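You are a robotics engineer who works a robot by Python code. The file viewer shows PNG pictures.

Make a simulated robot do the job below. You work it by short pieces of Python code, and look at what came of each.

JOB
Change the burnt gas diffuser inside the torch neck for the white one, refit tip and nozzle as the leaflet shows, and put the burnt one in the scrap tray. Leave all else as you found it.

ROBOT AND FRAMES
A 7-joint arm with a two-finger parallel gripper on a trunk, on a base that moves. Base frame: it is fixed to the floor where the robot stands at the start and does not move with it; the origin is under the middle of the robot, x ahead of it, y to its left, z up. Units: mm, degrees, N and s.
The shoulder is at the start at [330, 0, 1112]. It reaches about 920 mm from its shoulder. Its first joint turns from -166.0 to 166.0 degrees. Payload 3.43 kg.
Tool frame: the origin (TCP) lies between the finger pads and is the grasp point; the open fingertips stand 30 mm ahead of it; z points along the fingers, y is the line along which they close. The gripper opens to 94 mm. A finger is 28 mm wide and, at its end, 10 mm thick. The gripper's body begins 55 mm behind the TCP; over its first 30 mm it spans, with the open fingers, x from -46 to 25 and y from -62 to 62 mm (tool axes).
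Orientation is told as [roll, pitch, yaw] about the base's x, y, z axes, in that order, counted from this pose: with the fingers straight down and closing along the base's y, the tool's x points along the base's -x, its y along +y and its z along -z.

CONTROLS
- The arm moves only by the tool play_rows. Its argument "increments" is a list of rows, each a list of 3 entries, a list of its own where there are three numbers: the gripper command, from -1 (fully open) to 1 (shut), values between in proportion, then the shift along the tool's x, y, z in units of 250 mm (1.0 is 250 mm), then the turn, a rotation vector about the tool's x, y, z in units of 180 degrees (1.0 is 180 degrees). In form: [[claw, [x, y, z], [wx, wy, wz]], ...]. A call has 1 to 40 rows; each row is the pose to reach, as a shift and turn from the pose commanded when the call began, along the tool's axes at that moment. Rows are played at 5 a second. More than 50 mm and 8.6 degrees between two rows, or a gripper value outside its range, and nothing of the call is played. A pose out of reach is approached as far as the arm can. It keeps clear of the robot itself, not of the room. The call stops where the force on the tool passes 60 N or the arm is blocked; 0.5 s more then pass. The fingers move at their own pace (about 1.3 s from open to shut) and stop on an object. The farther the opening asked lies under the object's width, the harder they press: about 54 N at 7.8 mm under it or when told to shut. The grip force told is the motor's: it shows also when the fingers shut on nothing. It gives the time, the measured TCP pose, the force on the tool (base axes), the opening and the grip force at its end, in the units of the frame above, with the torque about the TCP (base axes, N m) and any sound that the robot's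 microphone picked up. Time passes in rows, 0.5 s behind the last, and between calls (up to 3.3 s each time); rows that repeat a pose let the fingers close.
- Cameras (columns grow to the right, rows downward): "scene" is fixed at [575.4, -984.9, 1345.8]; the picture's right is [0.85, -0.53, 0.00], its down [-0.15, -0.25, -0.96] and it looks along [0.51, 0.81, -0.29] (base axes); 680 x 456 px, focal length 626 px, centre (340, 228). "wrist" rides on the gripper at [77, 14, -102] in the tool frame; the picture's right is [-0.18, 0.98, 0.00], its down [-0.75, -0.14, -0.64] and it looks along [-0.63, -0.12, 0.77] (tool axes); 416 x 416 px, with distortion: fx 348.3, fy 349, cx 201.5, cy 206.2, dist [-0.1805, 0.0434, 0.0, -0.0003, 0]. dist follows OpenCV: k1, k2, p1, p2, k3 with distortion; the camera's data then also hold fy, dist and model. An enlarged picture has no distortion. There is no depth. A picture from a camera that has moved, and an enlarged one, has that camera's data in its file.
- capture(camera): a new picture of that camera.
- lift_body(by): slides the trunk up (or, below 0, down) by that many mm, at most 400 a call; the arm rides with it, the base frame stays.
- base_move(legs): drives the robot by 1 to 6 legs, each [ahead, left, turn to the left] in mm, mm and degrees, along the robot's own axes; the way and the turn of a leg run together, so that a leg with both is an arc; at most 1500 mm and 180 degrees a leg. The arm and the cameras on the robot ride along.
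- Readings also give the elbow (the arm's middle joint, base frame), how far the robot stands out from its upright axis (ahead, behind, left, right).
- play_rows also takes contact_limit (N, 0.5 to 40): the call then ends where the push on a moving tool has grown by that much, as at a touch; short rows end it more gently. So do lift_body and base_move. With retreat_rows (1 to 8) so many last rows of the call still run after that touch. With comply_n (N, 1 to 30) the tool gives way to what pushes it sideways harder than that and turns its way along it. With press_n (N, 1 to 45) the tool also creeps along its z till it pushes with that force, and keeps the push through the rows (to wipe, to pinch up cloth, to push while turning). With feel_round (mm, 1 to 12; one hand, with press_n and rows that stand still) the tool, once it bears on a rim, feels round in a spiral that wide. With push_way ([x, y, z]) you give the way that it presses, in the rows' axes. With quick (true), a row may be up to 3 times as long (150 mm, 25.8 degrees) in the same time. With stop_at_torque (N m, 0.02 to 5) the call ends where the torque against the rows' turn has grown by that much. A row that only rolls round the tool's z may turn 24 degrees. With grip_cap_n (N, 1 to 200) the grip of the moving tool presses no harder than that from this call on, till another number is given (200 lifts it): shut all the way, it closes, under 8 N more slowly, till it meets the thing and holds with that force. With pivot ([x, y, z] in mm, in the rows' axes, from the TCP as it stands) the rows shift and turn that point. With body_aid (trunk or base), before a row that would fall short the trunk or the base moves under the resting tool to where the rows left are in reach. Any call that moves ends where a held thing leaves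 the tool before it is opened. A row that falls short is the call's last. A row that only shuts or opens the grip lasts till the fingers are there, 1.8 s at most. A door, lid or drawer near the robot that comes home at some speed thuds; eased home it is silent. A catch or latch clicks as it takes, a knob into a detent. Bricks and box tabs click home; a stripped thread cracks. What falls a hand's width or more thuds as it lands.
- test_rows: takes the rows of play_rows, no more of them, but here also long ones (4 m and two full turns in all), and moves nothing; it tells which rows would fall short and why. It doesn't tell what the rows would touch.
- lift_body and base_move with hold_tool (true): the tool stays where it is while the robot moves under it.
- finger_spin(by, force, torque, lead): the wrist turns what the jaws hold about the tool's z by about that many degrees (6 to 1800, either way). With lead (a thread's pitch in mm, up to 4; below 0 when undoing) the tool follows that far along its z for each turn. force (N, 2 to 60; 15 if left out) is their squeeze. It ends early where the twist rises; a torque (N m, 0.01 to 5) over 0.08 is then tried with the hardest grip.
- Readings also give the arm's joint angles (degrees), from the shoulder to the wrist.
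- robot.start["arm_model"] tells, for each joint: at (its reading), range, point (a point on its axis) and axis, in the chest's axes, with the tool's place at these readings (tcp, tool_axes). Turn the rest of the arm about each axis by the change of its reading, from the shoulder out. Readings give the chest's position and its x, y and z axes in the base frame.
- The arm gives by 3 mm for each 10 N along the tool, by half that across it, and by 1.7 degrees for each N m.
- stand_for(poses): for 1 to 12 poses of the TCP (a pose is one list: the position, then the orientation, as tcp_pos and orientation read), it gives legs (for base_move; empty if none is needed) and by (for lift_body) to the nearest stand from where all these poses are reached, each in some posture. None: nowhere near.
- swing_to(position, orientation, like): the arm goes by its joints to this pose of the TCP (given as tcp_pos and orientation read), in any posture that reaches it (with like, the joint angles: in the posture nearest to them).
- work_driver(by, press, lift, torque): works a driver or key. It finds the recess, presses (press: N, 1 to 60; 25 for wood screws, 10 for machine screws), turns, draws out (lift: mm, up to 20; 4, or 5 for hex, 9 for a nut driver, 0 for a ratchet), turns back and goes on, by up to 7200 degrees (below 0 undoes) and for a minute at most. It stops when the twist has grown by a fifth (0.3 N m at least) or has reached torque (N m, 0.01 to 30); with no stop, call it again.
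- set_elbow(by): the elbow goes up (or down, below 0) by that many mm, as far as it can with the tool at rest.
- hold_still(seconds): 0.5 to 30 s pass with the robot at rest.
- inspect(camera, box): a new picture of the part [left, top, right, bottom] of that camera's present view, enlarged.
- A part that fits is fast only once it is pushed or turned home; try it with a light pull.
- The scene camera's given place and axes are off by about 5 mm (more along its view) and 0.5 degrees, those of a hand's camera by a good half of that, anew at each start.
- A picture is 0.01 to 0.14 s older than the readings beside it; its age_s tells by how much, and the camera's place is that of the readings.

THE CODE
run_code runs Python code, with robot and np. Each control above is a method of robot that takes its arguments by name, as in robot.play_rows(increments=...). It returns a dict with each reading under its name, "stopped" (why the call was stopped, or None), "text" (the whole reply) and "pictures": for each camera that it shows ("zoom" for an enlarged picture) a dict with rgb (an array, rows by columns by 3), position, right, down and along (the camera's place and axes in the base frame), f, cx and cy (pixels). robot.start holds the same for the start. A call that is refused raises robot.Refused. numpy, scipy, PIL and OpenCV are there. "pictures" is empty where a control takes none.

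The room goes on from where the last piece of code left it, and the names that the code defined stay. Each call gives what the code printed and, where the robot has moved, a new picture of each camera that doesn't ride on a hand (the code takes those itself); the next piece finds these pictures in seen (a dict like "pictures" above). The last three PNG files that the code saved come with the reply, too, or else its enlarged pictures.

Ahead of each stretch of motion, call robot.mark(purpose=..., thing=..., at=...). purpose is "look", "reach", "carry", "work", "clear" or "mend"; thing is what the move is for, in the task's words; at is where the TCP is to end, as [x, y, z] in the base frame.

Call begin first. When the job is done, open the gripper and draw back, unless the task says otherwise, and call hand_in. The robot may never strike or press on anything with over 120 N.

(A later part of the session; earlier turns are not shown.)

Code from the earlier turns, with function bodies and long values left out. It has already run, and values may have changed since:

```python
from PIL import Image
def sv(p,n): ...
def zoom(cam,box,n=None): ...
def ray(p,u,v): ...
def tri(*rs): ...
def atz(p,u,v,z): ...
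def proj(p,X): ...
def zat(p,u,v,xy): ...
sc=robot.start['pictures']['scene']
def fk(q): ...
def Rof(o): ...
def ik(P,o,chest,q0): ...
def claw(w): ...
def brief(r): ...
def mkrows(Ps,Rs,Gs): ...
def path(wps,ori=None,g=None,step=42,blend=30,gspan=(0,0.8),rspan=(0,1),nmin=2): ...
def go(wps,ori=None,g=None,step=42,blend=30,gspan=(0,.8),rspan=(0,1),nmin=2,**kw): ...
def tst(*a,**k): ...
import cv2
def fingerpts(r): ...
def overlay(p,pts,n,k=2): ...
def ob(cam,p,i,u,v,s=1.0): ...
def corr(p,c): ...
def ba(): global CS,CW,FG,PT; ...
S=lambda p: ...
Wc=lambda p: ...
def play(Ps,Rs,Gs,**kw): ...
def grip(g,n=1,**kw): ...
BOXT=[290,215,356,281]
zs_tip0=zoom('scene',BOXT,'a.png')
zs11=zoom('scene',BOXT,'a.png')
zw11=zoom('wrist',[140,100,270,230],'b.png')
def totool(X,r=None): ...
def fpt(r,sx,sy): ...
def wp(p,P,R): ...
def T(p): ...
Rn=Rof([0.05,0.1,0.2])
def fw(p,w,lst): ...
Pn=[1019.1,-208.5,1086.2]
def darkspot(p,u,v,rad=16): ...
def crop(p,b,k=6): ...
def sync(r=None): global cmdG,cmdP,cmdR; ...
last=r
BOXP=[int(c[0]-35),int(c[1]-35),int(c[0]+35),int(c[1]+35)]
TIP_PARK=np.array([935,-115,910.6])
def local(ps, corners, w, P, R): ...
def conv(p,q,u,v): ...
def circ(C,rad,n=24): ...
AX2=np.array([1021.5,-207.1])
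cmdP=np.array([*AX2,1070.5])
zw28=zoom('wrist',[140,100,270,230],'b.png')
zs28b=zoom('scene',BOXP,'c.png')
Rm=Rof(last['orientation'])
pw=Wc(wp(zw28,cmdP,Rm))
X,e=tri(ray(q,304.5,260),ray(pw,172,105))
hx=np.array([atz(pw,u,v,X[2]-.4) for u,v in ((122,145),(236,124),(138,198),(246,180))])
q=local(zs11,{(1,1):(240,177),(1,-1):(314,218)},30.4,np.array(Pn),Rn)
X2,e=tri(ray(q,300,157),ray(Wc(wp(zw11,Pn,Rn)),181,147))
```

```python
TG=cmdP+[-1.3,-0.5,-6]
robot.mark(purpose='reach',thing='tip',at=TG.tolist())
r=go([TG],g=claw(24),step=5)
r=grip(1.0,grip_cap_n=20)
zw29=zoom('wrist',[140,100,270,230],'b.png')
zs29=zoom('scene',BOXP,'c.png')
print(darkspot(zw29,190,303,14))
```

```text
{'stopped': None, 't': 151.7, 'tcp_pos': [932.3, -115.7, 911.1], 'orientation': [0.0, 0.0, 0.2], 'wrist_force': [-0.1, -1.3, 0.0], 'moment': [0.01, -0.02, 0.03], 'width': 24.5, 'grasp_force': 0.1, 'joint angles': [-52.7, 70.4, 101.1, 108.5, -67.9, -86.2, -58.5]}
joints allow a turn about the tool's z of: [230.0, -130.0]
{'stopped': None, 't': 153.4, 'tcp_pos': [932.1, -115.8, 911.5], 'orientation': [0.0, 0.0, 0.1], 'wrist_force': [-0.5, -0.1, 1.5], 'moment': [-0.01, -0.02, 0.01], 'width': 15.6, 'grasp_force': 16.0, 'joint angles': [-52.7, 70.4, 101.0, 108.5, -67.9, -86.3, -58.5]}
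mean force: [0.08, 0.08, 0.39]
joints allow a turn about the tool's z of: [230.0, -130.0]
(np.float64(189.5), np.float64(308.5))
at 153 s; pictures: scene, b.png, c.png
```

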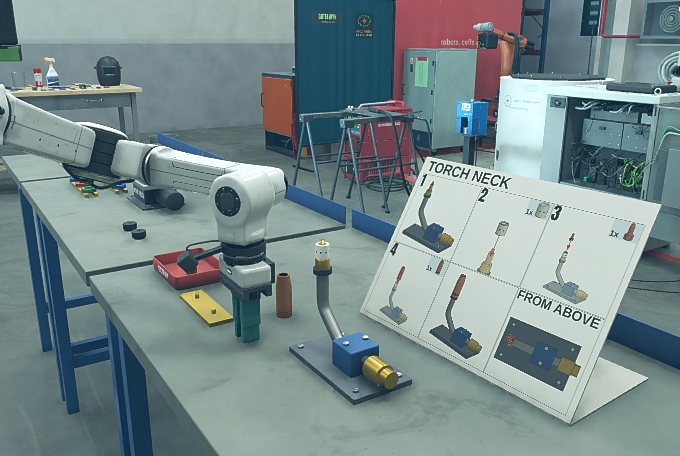

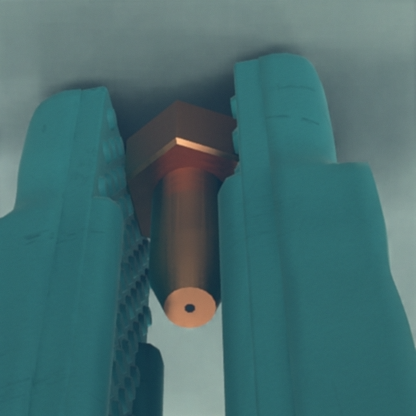

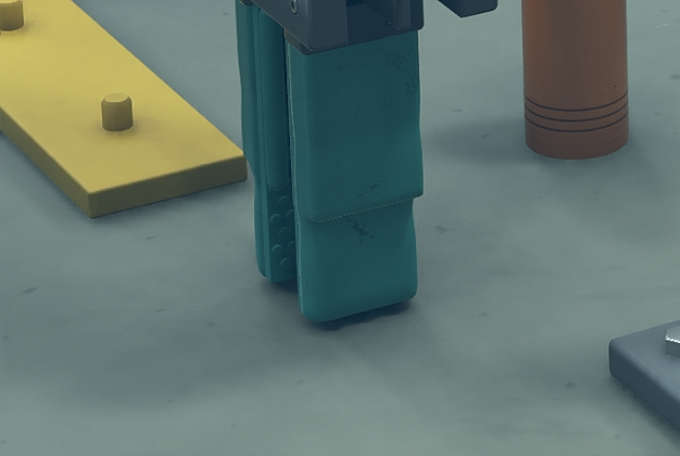

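```python
AX3=np.array([1020.3,-207.6])
robot.mark(purpose='carry',thing='tip',at=[*AX3,1090])
r=go([TG+[0,0,90],[955,-135,1118],[*AX3,1126],[*AX3,1098]],step=38,blend=25)
zs30=zoom('scene',BOXT,'a.png')
zw30=zoom('wrist',[140,70,270,200],'b.png')
Image.fromarray(crop(zs30,[220,100,460,260],5)).save('c.png')
```

```text
{'stopped': None, 't': 156.5, 'tcp_pos': [1017.5, -209.0, 1097.8], 'orientation': [-0.2, 0.0, 0.0], 'wrist_force': [-0.1, -0.9, -1.0], 'moment': [0.03, 0.04, -0.01], 'width': 15.6, 'grasp_force': 15.6, 'joint angles': [-31.9, 86.3, 83.0, 92.9, -86.8, -97.1, -60.5]}
joints allow a turn about the tool's z of: [230.0, -110.0]
at 157 s; pictures: scene, a.png, b.png, c.png
```

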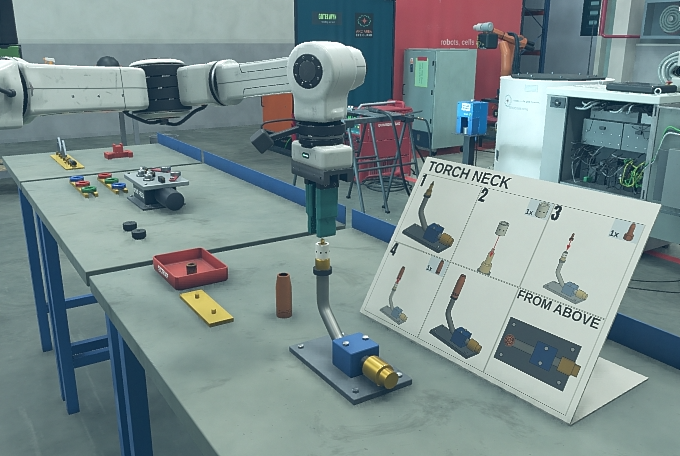

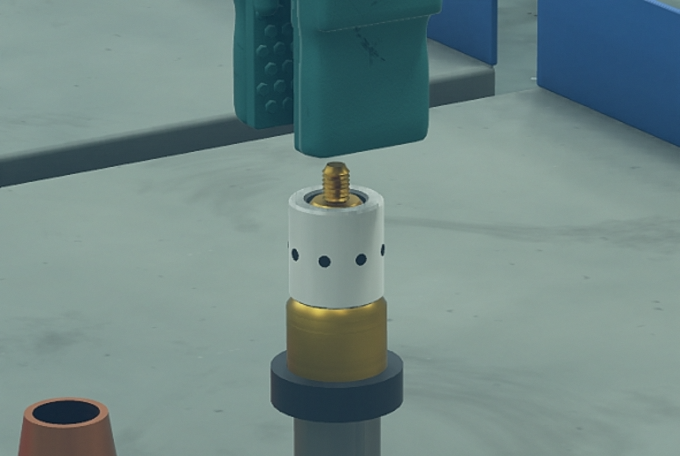

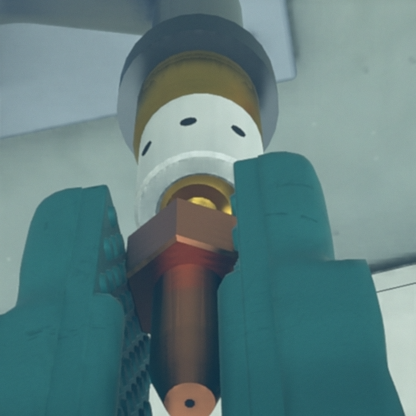

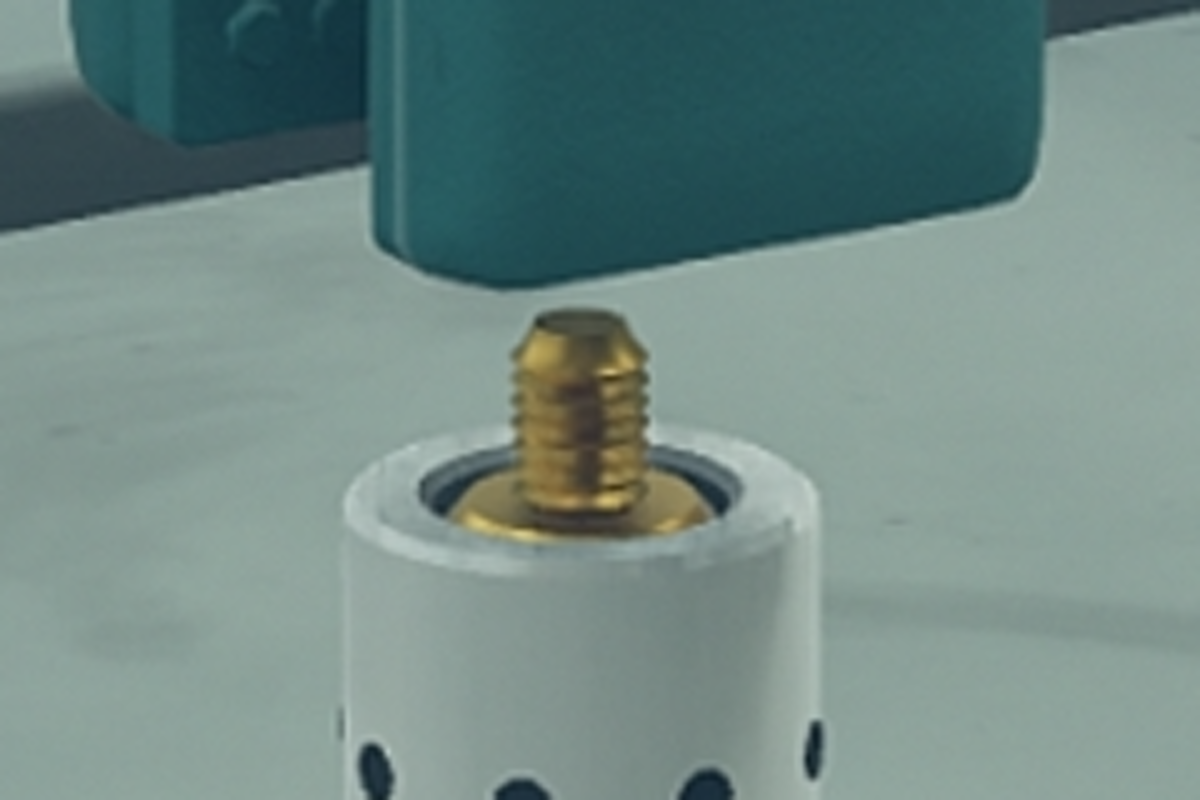

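```python
Rm=Rof(last['orientation'])
q=local(zs30,{(1,1):(255,130),(1,-1):(294.3,149.5)},15.6,cmdP,Rm)
pw=Wc(wp(zw30,cmdP,Rm))
o,d=ray(q,336.3,201)
# ring (r 14.2) silhouette and diffuser edges in the wrist picture fix the place along the scene ray
def ext(C,rad): 
    P=np.array([proj(pw,x) for x in circ(C,rad,180)]);return P[:,0].min(),P[:,0].max(),P[:,1].min()
for y in (-207.6,-207,-206.5,-206,-205.5):
    X=o+d*(y-o[1])/d[1]
    print(X-cmdP,np.round(ext(X-[0,0,37.6],14.2),1),np.round(ext(X-[0,0,1],10.4),1))
g=zw30['rgb'].astype(float).mean(2)
print(g[105,112:126].round(),g[95,270:284].round())
print(zw30['rgb'][205,128:142,0])
X=o+d*(-206.4-o[1])/d[1]
overlay(pw,circ(X-[0,0,37.6],14.2)+circ(X-[0,0,.8],10.4)+circ(X,6.8),'a.png',3)
print('tip in hand',atz(T(zw29),189.7,308.3,-2.2))
```

```text
px shift [-6.27 -2.34]
[  1.42  -0.   -46.27] [113.6 271.9  32.9] [124.9 260.5 147.8]
[  1.76   0.6  -46.5 ] [117.3 275.4  33.8] [129.3 264.6 148.6]
[  2.05   1.1  -46.68] [120.5 278.3  34.5] [132.9 268.  149.2]
[  2.34   1.6  -46.87] [123.6 281.2  35.2] [136.6 271.4 149.9]
[  2.62   2.1  -47.06] [126.7 284.1  36. ] [140.2 274.8 150.5]
[161. 161. 161. 161. 153. 136. 130. 130. 130. 130. 129. 129. 129. 128.] [117. 120. 121. 122. 123. 123. 122. 129. 145. 153. 153. 153. 154. 155.]
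[147 147 147 146 146 145 143 145 146 146 150 153 149 144]
tip in hand [ 0.21 -0.05 -2.2 ]
at 157 s; pictures: a.png
```

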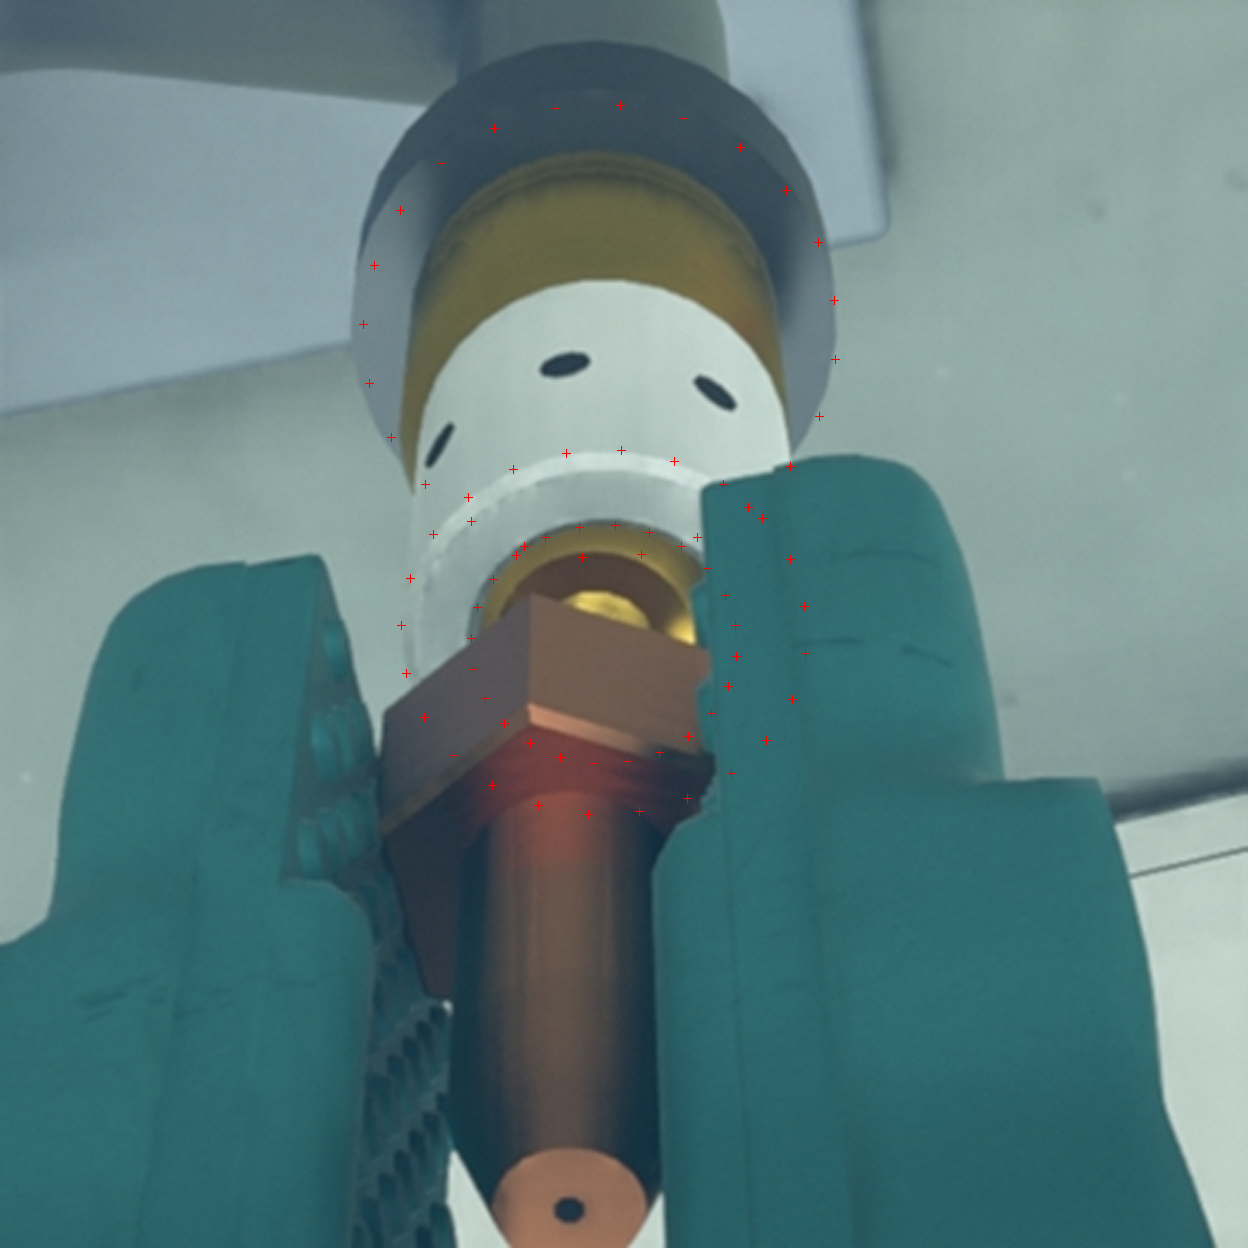

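```python
P0=cmdP.copy(); AX3=P0[:2]+[1.95,1.0]
r=go([[*AX3,P0[2]-2],[*AX3,P0[2]-13]],step=1.8,blend=1,contact_limit=3)
zs31=zoom('scene',BOXT,'a.png')
zw31=zoom('wrist',[140,100,270,230],'b.png')
Image.fromarray(crop(zs31,[220,100,460,260],5)).save('c.png')
```

```text
t: 158.6
tcp_pos: [1021.0, -207.7, 1092.0]
orientation: [-0.2, 0.1, 0.1]
wrist_force: [0.3, 0.6, -0.5]
moment: [-0.01, 0.04, -0.02]
width: 15.6
grasp_force: 16.4
joint angles: [-32.0, 86.0, 83.4, 92.5, -86.4, -96.7, -60.0]
elbow: [881.8, 91.1, 1262.5]
joints allow a turn about the tool's z of: [230.0, -110.0]
trunk travel left (down, up): [-478.0, 132.0]
robot x, y, heading: [216.7, -75.0, 0.1]
stands out: [908.0, 450.0, 332.0, 335.0]
chest position: [548.1, -74.9, 1282.5]
chest axes: [[1.0, 0.0018, -0.0002], [-0.0018, 1.0, 0.0], [0.0002, 0.0, 1.0]]
stopped in row 8: the force on the tool changed by as much as was asked; the commanded pose now lies on the row's line, as far along as the tool got
at 159 s; pictures: scene, a.png, b.png, c.png
```

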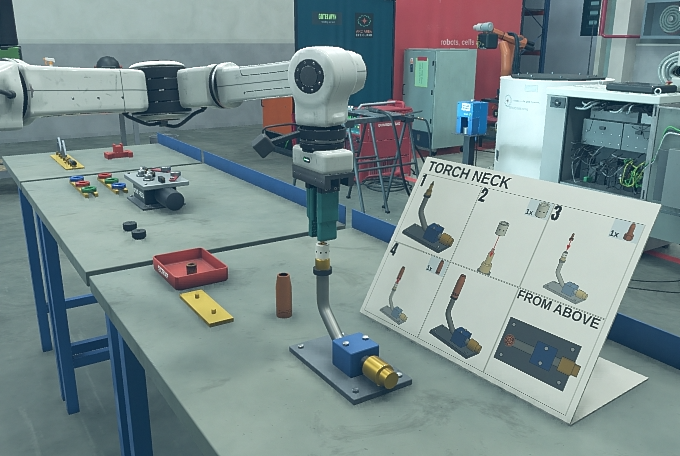

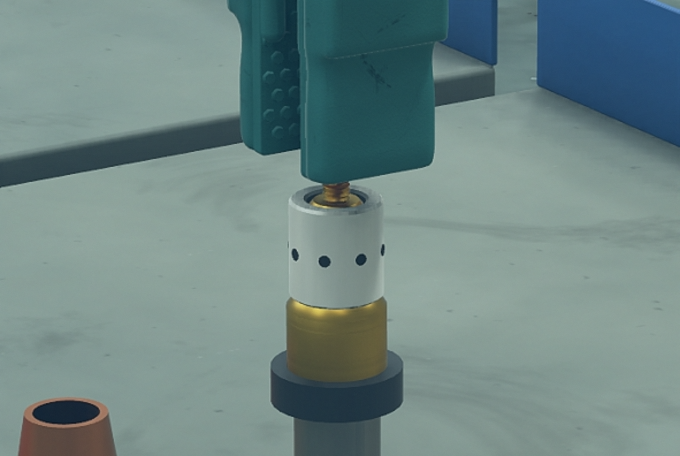

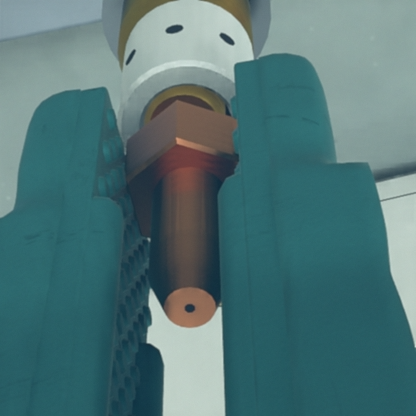

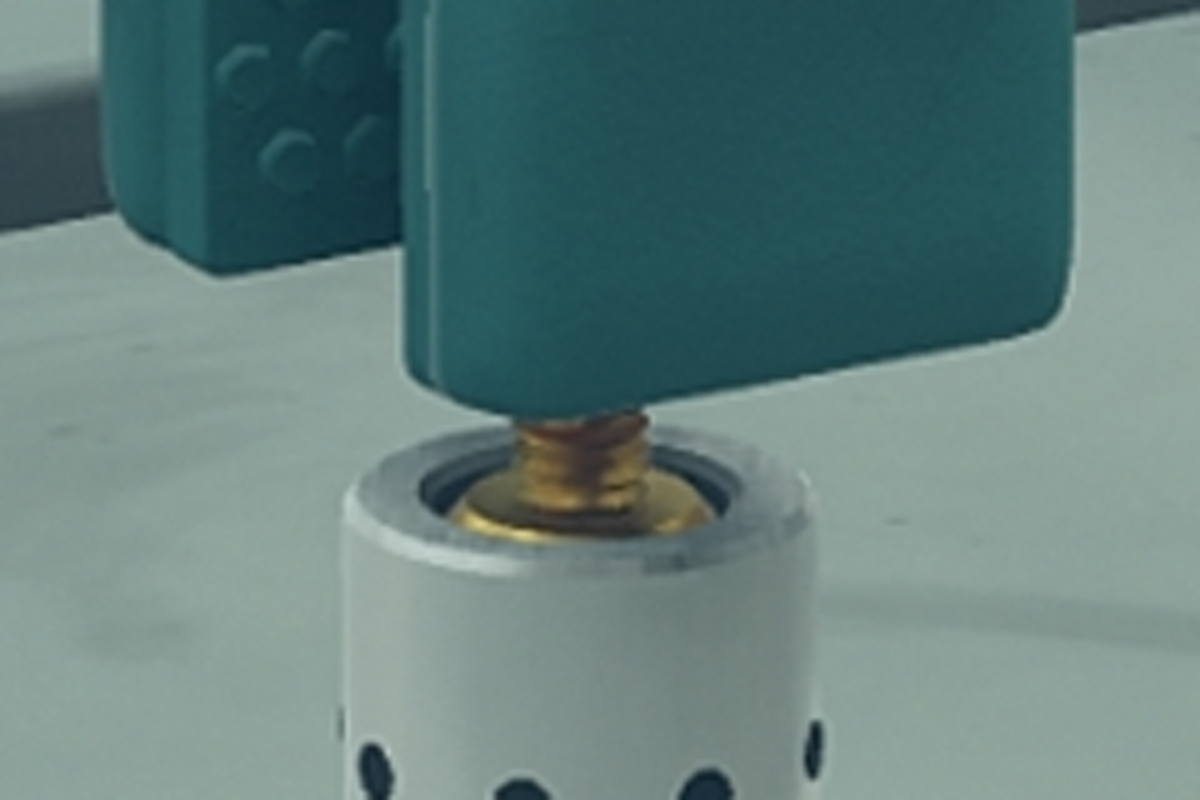

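```python
P1=cmdP.copy()
r=go([P1+[-.5,-.4,-.4],P1+[-.5,-.4,-6]],step=1.2,blend=.3,contact_limit=5)
zs32=zoom('scene',BOXT)
zw32=zoom('wrist',[140,100,270,230],'b.png')
Image.fromarray(crop(zs32,[220,100,460,260],5)).save('c.png')
```

```text
t: 160.5
tcp_pos: [1020.2, -207.6, 1089.4]
orientation: [-0.2, 0.2, -0.1]
wrist_force: [-0.4, -0.4, 1.1]
moment: [0.01, 0.04, 0.01]
width: 15.6
grasp_force: 16.4
joint angles: [-31.9, 85.7, 83.5, 92.5, -86.1, -96.7, -60.1]
elbow: [882.1, 88.3, 1259.5]
joints allow a turn about the tool's z of: [230.0, -110.0]
trunk travel left (down, up): [-478.0, 132.0]
robot x, y, heading: [216.7, -75.0, 0.1]
stands out: [908.0, 450.0, 332.0, 335.0]
chest position: [548.1, -74.9, 1282.5]
chest axes: [[1.0, 0.0018, -0.0002], [-0.0018, 1.0, 0.0], [0.0002, 0.0, 1.0]]
stopped in row 7: the force on the tool changed by as much as was asked; the commanded pose now lies on the row's line, as far along as the tool got
at 161 s; pictures: scene, b.png, c.png
```

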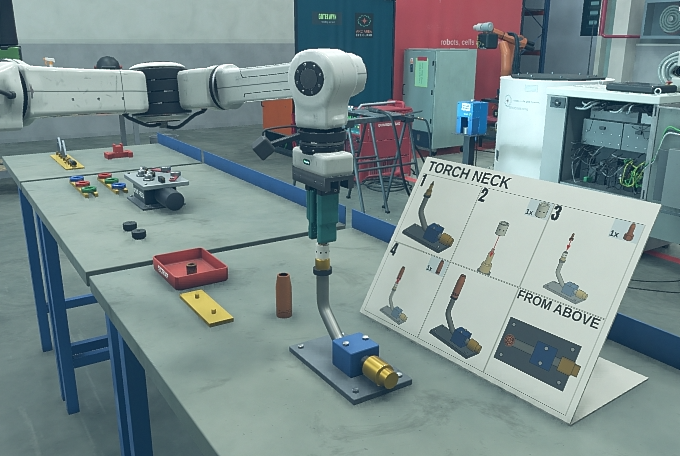

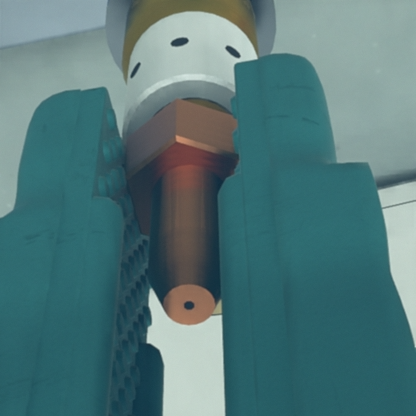

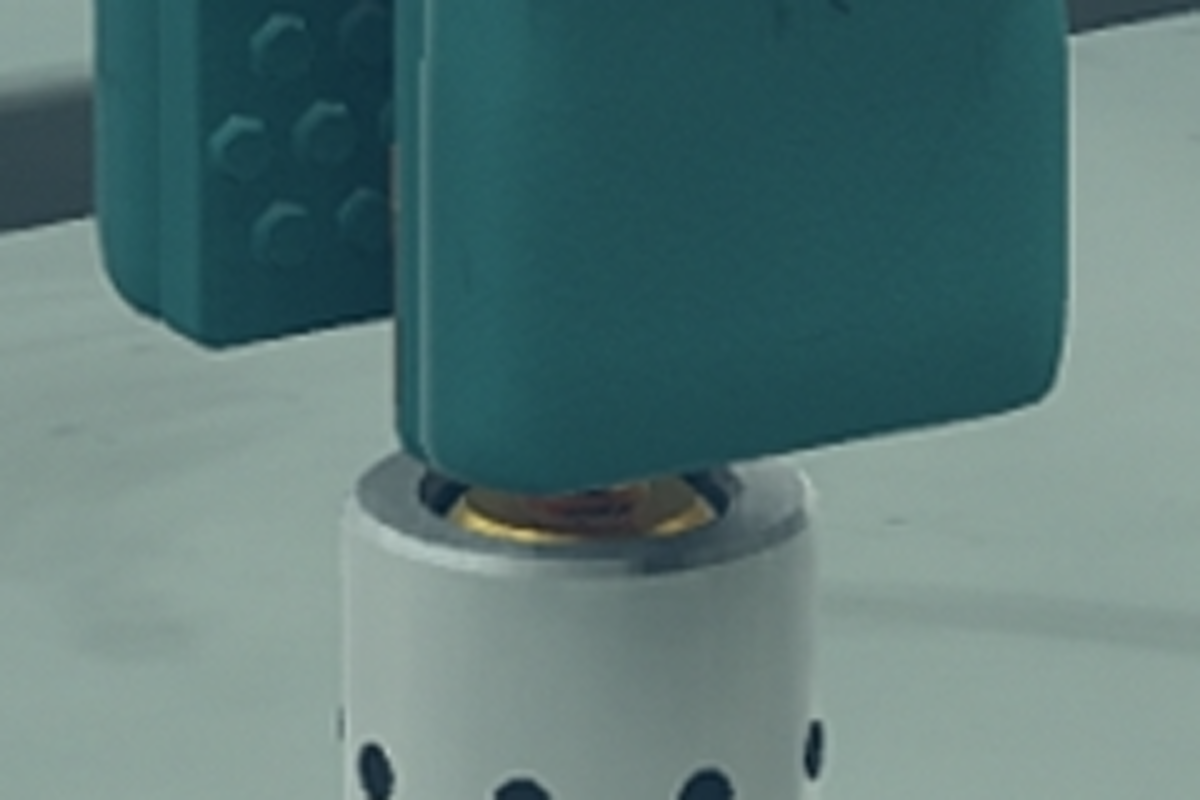

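```python
robot.mark(purpose='work',thing='tip',at=[1020,-208,1085])
r=robot.finger_spin(by=480,force=18,lead=1.0);last=r;print(r['text'])
zs33=zoom('scene',BOXT,'a.png')
zw33=zoom('wrist',[140,100,270,230],'b.png')
Image.fromarray(crop(zs33,[220,100,460,260],5)).save('c.png')
```

```text
t: 179.2
tcp_pos: [1020.5, -207.3, 1089.1]
orientation: [0.5, -0.1, -120.3]
wrist_force: [-0.5, 1.1, 0.1]
mean force: [-0.39, 0.13, -0.78]
moment: [0.01, -0.04, -0.03]
width: 25.5
grasp_force: 0.1
joint angles: [-29.0, 72.0, 67.7, 93.5, -71.8, -111.9, 63.2]
elbow: [876.1, 67.1, 1177.4]
trunk travel left (down, up): [-478.0, 132.0]
robot x, y, heading: [216.7, -75.0, 0.1]
stands out: [909.0, 450.0, 332.0, 335.0]
chest position: [548.0, -76.5, 1280.9]
chest axes: [[1.0, 0.0018, -0.0002], [-0.0018, 1.0, 0.0], [0.0002, 0.0, 1.0]]
fingers rolled: 480.0
strokes: 4
at 179 s; pictures: scene, a.png, b.png, c.png
```

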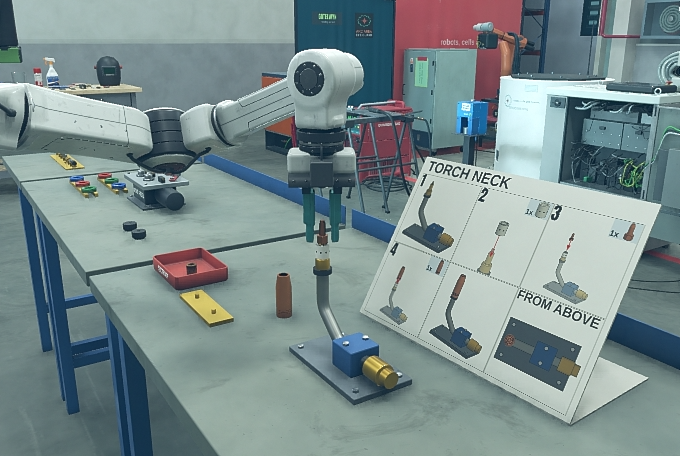

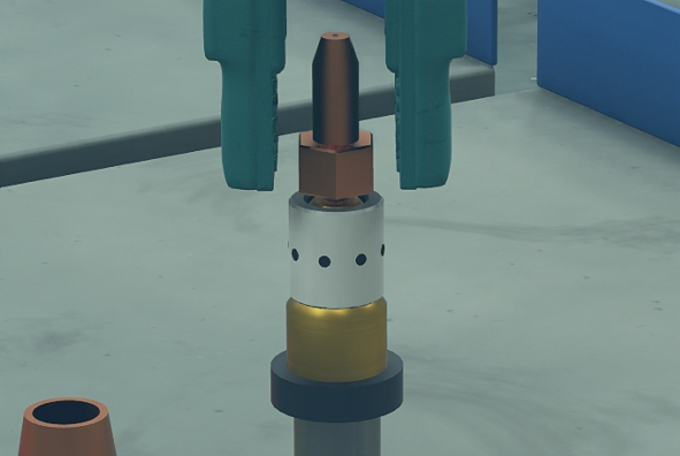

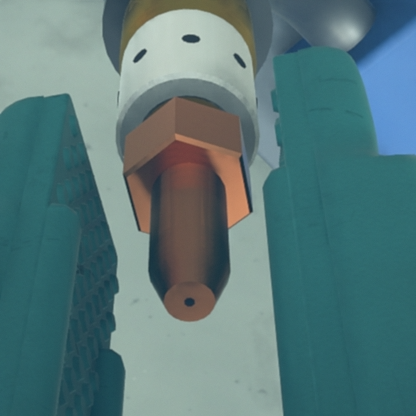

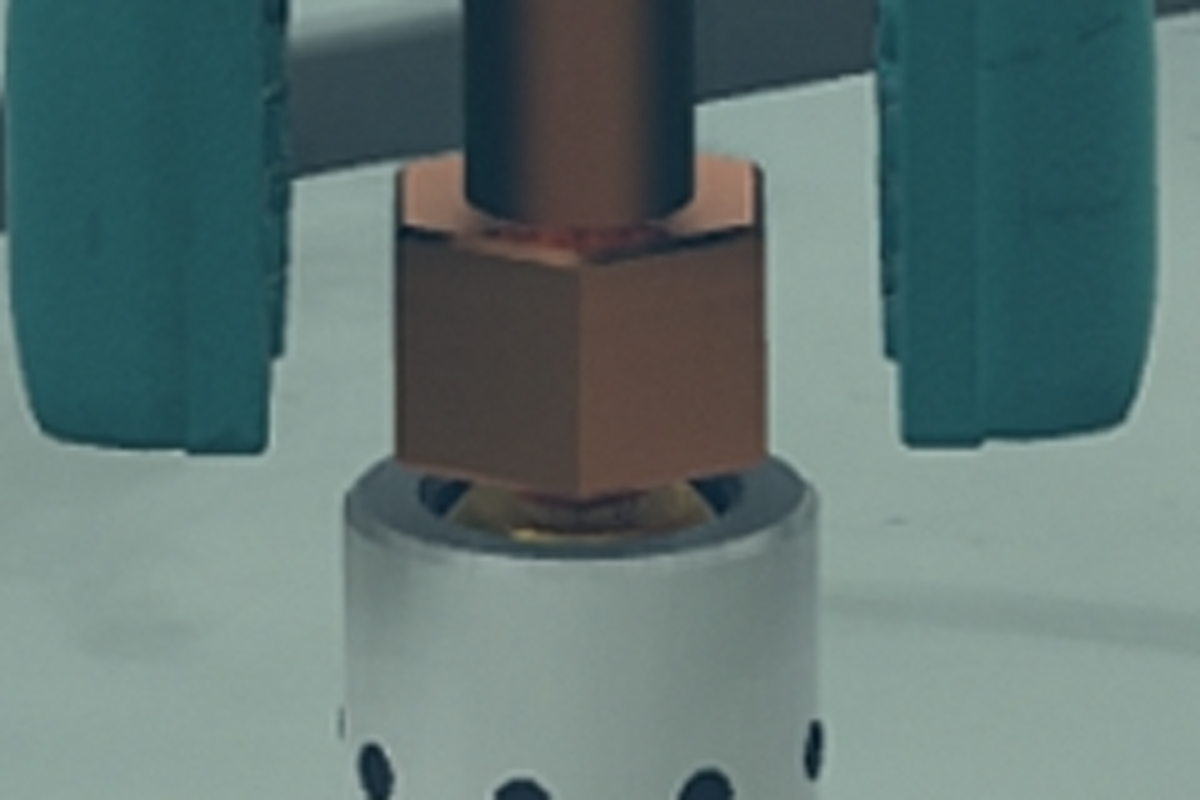

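```python
r=robot.finger_spin(by=1200,force=18,lead=1.0,torque=0.35);last=r;print(r['text'])
zs34=zoom('scene',BOXT,'a.png')
zw34=zoom('wrist',[140,100,270,230],'b.png')
Image.fromarray(crop(zs34,[220,100,460,260],5)).save('c.png')
```

```text
t: 234.4
tcp_pos: [1020.2, -208.7, 1084.8]
orientation: [0.3, -0.5, 155.8]
wrist_force: [0.1, -0.9, -0.3]
mean force: [-0.05, -0.36, 0.35]
moment: [-0.02, -0.03, 0.01]
width: 25.1
grasp_force: 0.1
joint angles: [-30.1, 75.7, 72.8, 92.5, -76.2, -107.5, 146.1]
elbow: [880.8, 75.8, 1202.0]
trunk travel left (down, up): [-477.0, 133.0]
robot x, y, heading: [216.7, -75.0, 0.1]
stands out: [912.0, 450.0, 332.0, 335.0]
chest position: [548.0, -76.5, 1280.8]
chest axes: [[1.0, 0.0018, -0.0002], [-0.0018, 1.0, 0.0], [0.0002, 0.0, 1.0]]
fingers rolled: 1157.0
strokes: 9
stopped: the twist at the wrist rose to the torque asked for
at 234 s; pictures: scene, a.png, b.png, c.png
```

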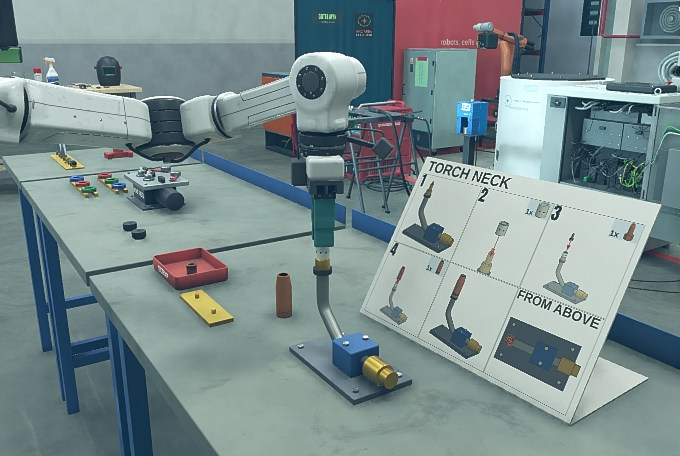

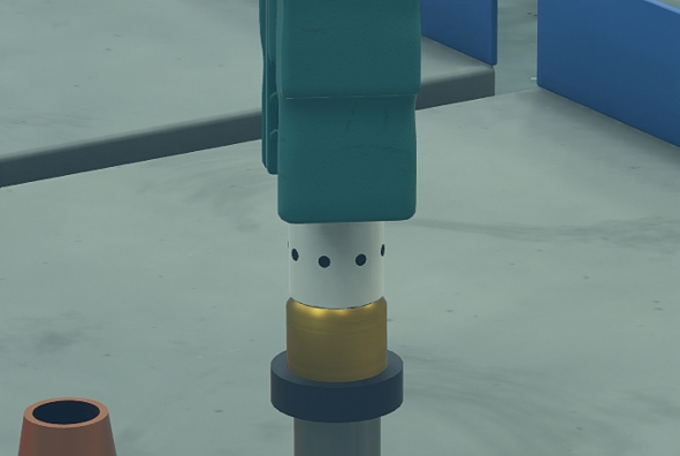

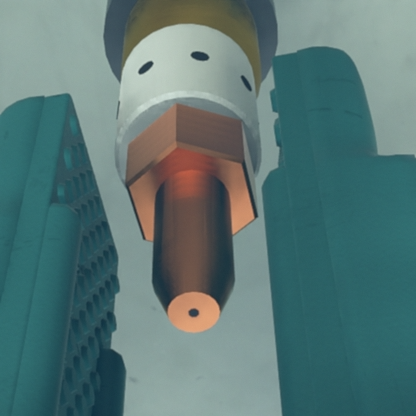

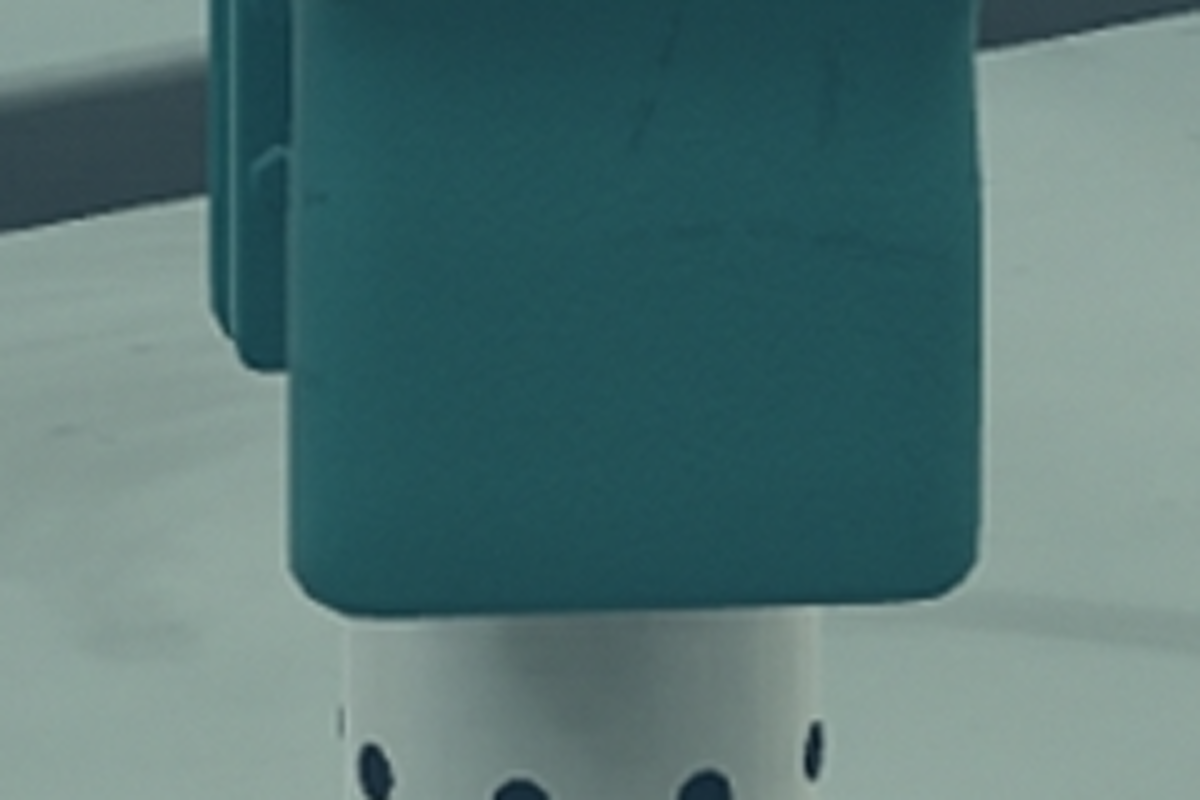

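```python
sync(); cmdR=Rof([0.2,-0.3,155.8])
robot.mark(purpose='reach',thing='nozzle',at=[1024.8,-65.6,936])
pp=path([cmdP+[0,0,68],[1024.8,-65.6,1135],[1024.8,-65.6,992]],ori=[0,0,-60],g=claw(44),gspan=(0,.3),rspan=(0,1),step=40,blend=32)
print(len(pp[0]))
r=play(*pp)
zs35=zoom('scene',BOXT)
Image.fromarray(np.hstack([crop(zs_tip0,[270,30,410,330],3),crop(zs35,[270,30,410,330],3)])).save('a.png')
zw35=zoom('wrist',[140,70,270,200],'b.png')
BOXN=[250,245,320,315]
zs35b=zoom('scene',BOXN,'c.png')
```

```text
28
{'stopped': None, 't': 240.5, 'tcp_pos': [1024.6, -64.9, 992.3], 'orientation': [0.0, -0.1, -59.7], 'wrist_force': [-0.3, 0.8, 0.5], 'moment': [-0.03, -0.03, 0.03], 'width': 43.2, 'grasp_force': 0.2, 'joint angles': [-50.8, 74.0, 86.6, 94.6, -74.2, -94.5, 17.2]}
joints allow a turn about the tool's z of: [150.0, -200.0]
the upper arm leant on something, up to 21 N
at 240 s; pictures: scene, a.png, b.png, c.png
```

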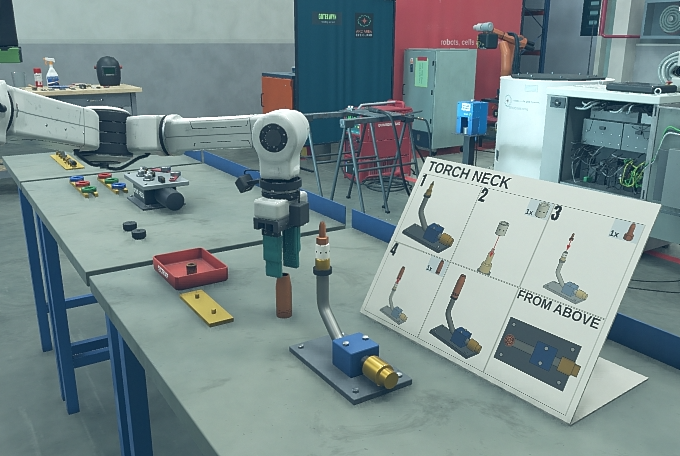

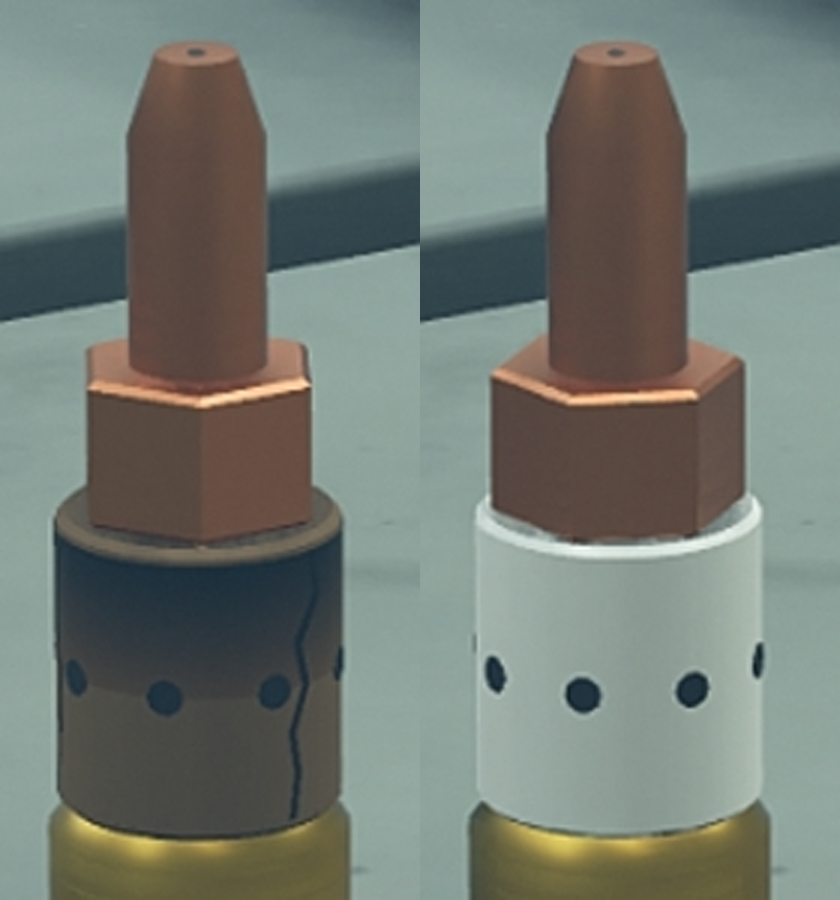

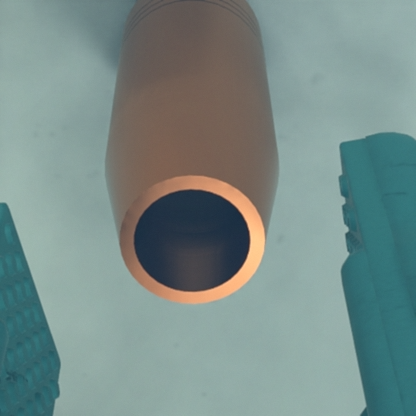

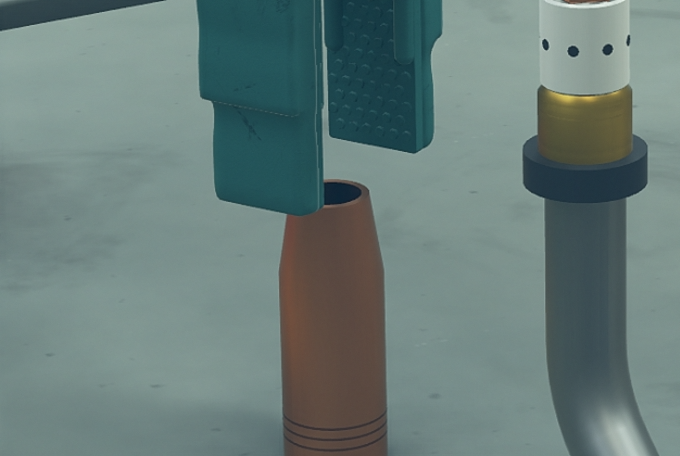

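```python
print(last['text'])
zoom('scene',[0,0,230,200],'a.png')
now=robot.capture(camera='scene')['pictures']['scene']
d=np.abs(cv2.GaussianBlur(now['rgb'],(0,0),1).astype(int)-cv2.GaussianBlur(sc['rgb'],(0,0),1).astype(int)).max(2)
Image.fromarray(np.clip(d*4,0,255).astype(np.uint8)).resize((1360,912)).save('b.png')
Rm=Rof(last['orientation'])
q=local(zs35b,{(-1,1):(416,154),(-1,-1):(323.5,207)},43.2,cmdP,Rm)
pw=Wc(wp(zw35,cmdP,Rm))
X,e=tri(ray(q,330,193),ray(pw,192.5,240.5));print(X-cmdP,e)
```

```text
t: 240.5
tcp_pos: [1024.6, -64.9, 992.3]
orientation: [0.0, -0.1, -59.7]
wrist_force: [-0.3, 0.8, 0.5]
moment: [-0.03, -0.03, 0.03]
width: 43.2
grasp_force: 0.2
joint angles: [-50.8, 74.0, 86.6, 94.6, -74.2, -94.5, 17.2]
elbow: [798.5, 175.8, 1182.8]
joints allow a turn about the tool's z of: [150.0, -200.0]
the upper arm leant on something, up to 21 N
trunk travel left (down, up): [-477.0, 133.0]
robot x, y, heading: [216.7, -75.0, 0.1]
stands out: [899.0, 450.0, 334.0, 335.0]
chest position: [548.0, -76.5, 1280.7]
chest axes: [[1.0, 0.0018, -0.0002], [-0.0018, 1.0, -0.0001], [0.0002, 0.0001, 1.0]]
px shift [-6.21 -1.84]
[  0.67  -0.22 -36.32] [0.24, 0.24]
at 240 s; pictures: a.png, b.png
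```

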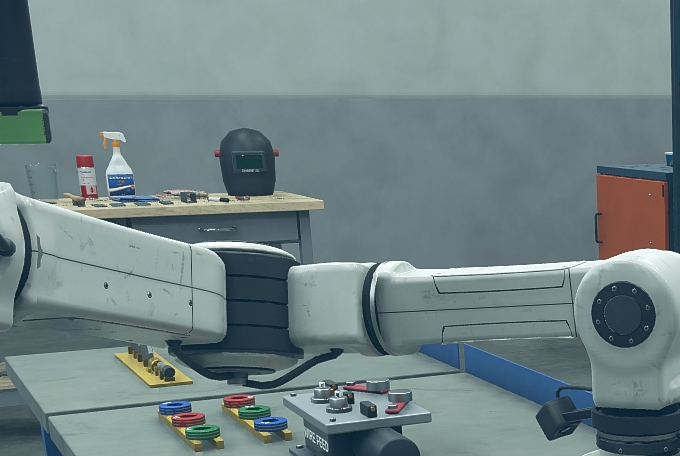

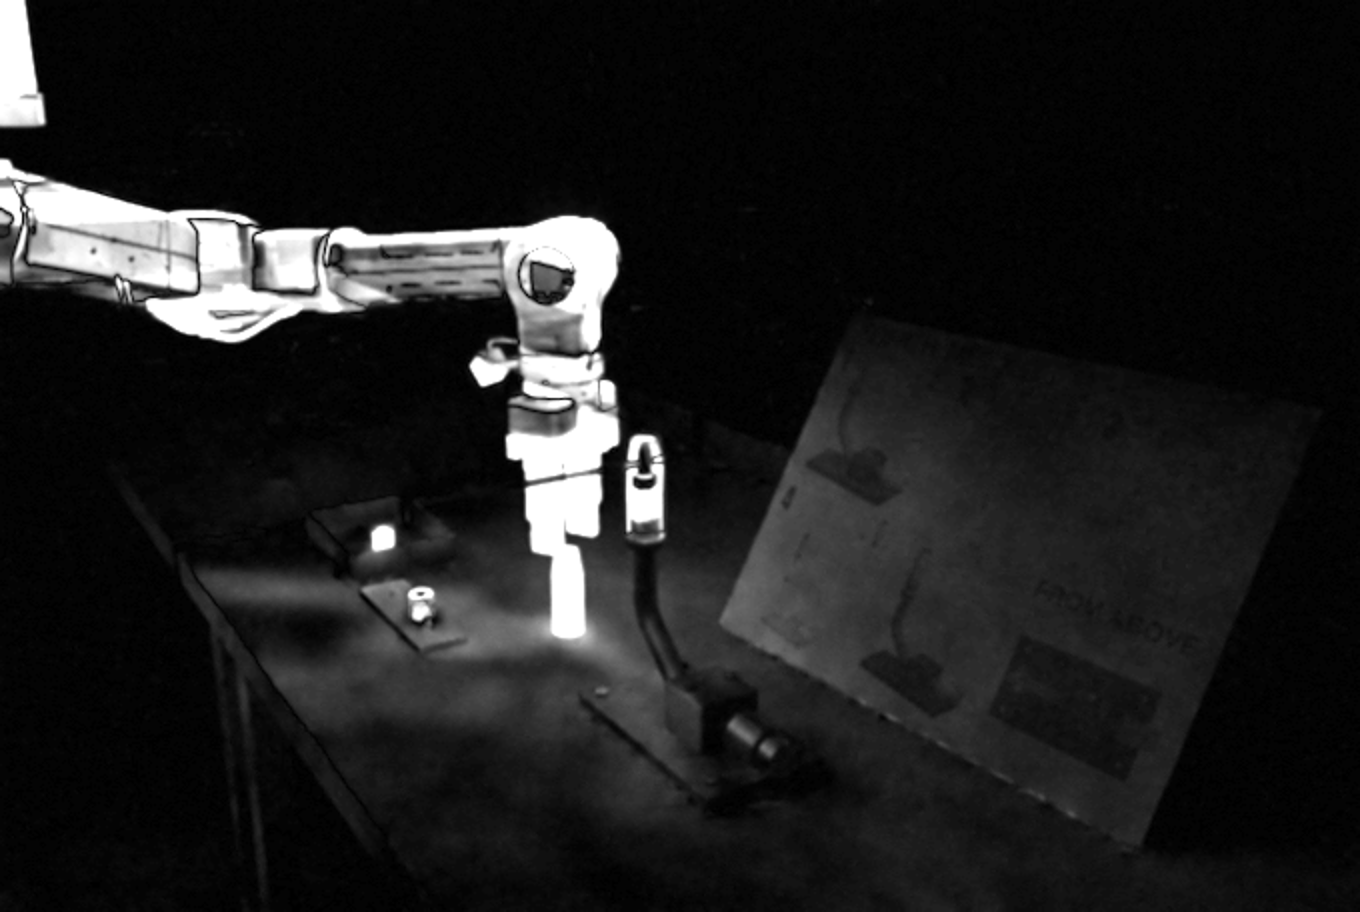

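```python
NG=cmdP+[0.67,-0.22,-55.5]
robot.mark(purpose='reach',thing='nozzle',at=NG.tolist())
r=go([NG],ori=[0,0,0],g=claw(40),step=20)
zw36=zoom('wrist',[110,70,310,270],'a.png')
if not r['stopped'] and 'leant' not in r['text']:
    r=grip(1.0,grip_cap_n=50)
    zw37=zoom('wrist',[110,70,310,270],'b.png')
    zs37=zoom('scene',[245,265,325,345],'c.png')
```

```text
{'stopped': None, 't': 243.6, 'tcp_pos': [1025.2, -64.4, 936.1], 'orientation': [0.1, 0.1, 0.1], 'wrist_force': [0.4, 0.3, -0.3], 'moment': [0.0, 0.01, 0.03], 'width': 40.4, 'grasp_force': 0.0, 'joint angles': [-51.2, 65.1, 85.2, 92.3, -65.2, -95.4, -38.8]}
joints allow a turn about the tool's z of: [210.0, -140.0]
{'stopped': None, 't': 244.6, 'tcp_pos': [1025.5, -64.4, 935.7], 'orientation': [0.1, 0.2, 0.1], 'wrist_force': [1.0, -0.3, 0.4], 'moment': [0.01, -0.03, 0.01], 'width': 27.3, 'grasp_force': 53.9, 'joint angles': [-51.2, 65.1, 85.2, 92.2, -65.2, -95.4, -38.8]}
mean force: [-0.11, -0.01, 0.06]
joints allow a turn about the tool's z of: [210.0, -140.0]
at 245 s; pictures: scene, a.png, b.png, c.png
```

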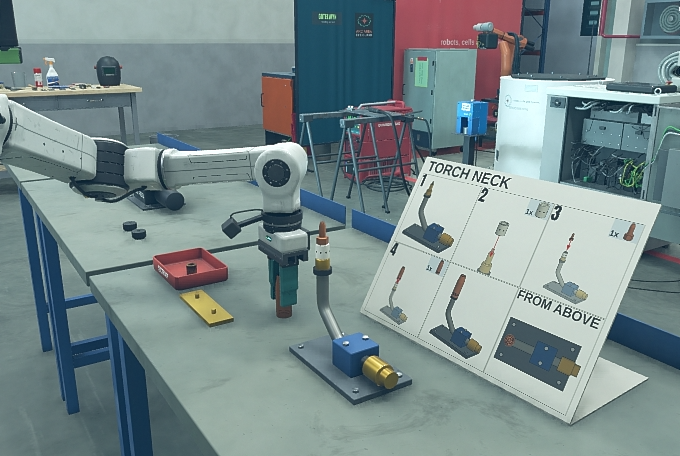

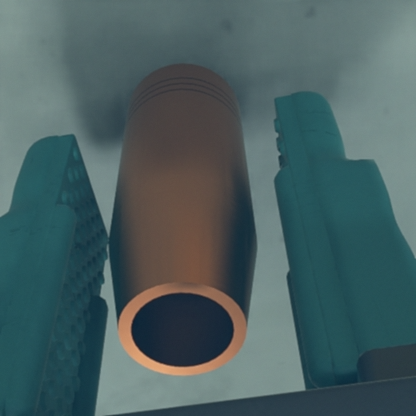

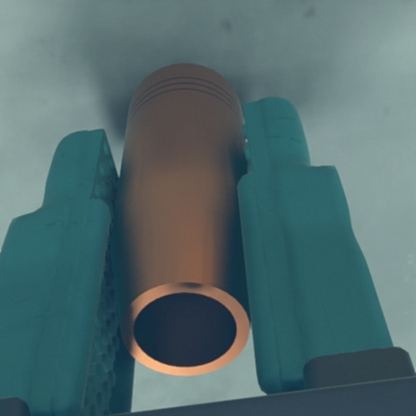

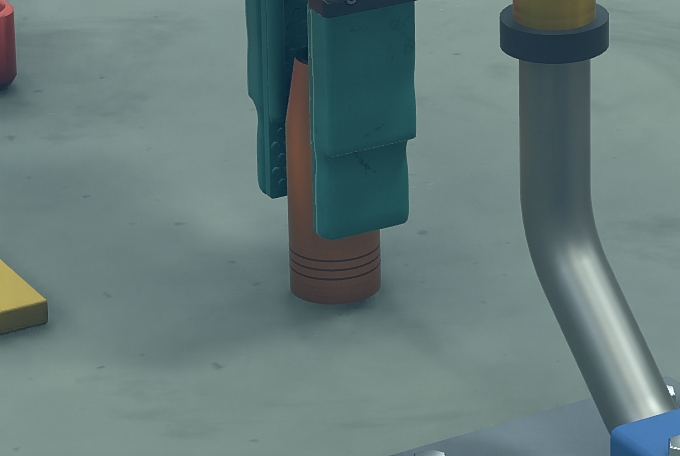

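```python
print(last['elbow'])
robot.mark(purpose='mend',thing='nozzle',at=cmdP.tolist())
r=robot.set_elbow(by=float(1160-last['elbow'][2]));last=r;print(r['text'])
AX4=np.array([1019.8,-208.3])
robot.mark(purpose='carry',thing='nozzle',at=[*AX4,1090])
r=go([cmdP+[0,0,80],[1021,-160,1172],[*AX4,1176],[*AX4,1150]],step=34,blend=25)
zs38=zoom('scene',[290,200,356,266],'a.png')
zw38=zoom('wrist',[140,60,270,190],'b.png')
```

```text
[787.4, 163.7, 1129.0]
t: 245.3
tcp_pos: [1025.3, -64.3, 935.7]
orientation: [0.1, 0.2, 0.1]
wrist_force: [0.1, 0.0, -1.1]
moment: [0.02, 0.02, 0.0]
width: 27.3
grasp_force: 54.3
joint angles: [-51.0, 69.8, 90.4, 91.8, -69.8, -90.4, -40.7]
elbow: [794.5, 170.7, 1152.0]
trunk travel left (down, up): [-477.0, 133.0]
robot x, y, heading: [216.7, -75.0, 0.1]
stands out: [896.0, 450.0, 332.0, 335.0]
chest position: [547.8, -74.4, 1280.6]
chest axes: [[1.0, 0.0018, -0.0002], [-0.0018, 1.0, -0.0001], [0.0002, 0.0001, 1.0]]
{'stopped': None, 't': 248.7, 'tcp_pos': [1019.5, -207.6, 1149.2], 'orientation': [0.1, 0.2, 0.1], 'wrist_force': [0.3, -0.1, -1.4], 'moment': [-0.01, -0.02, -0.04], 'width': 27.3, 'grasp_force': 54.6, 'joint angles': [-31.4, 91.9, 80.5, 91.3, -92.3, -99.6, -60.2]}
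joints allow a turn about the tool's z of: [230.0, -110.0]
at 249 s; pictures: scene, a.png, b.png
```

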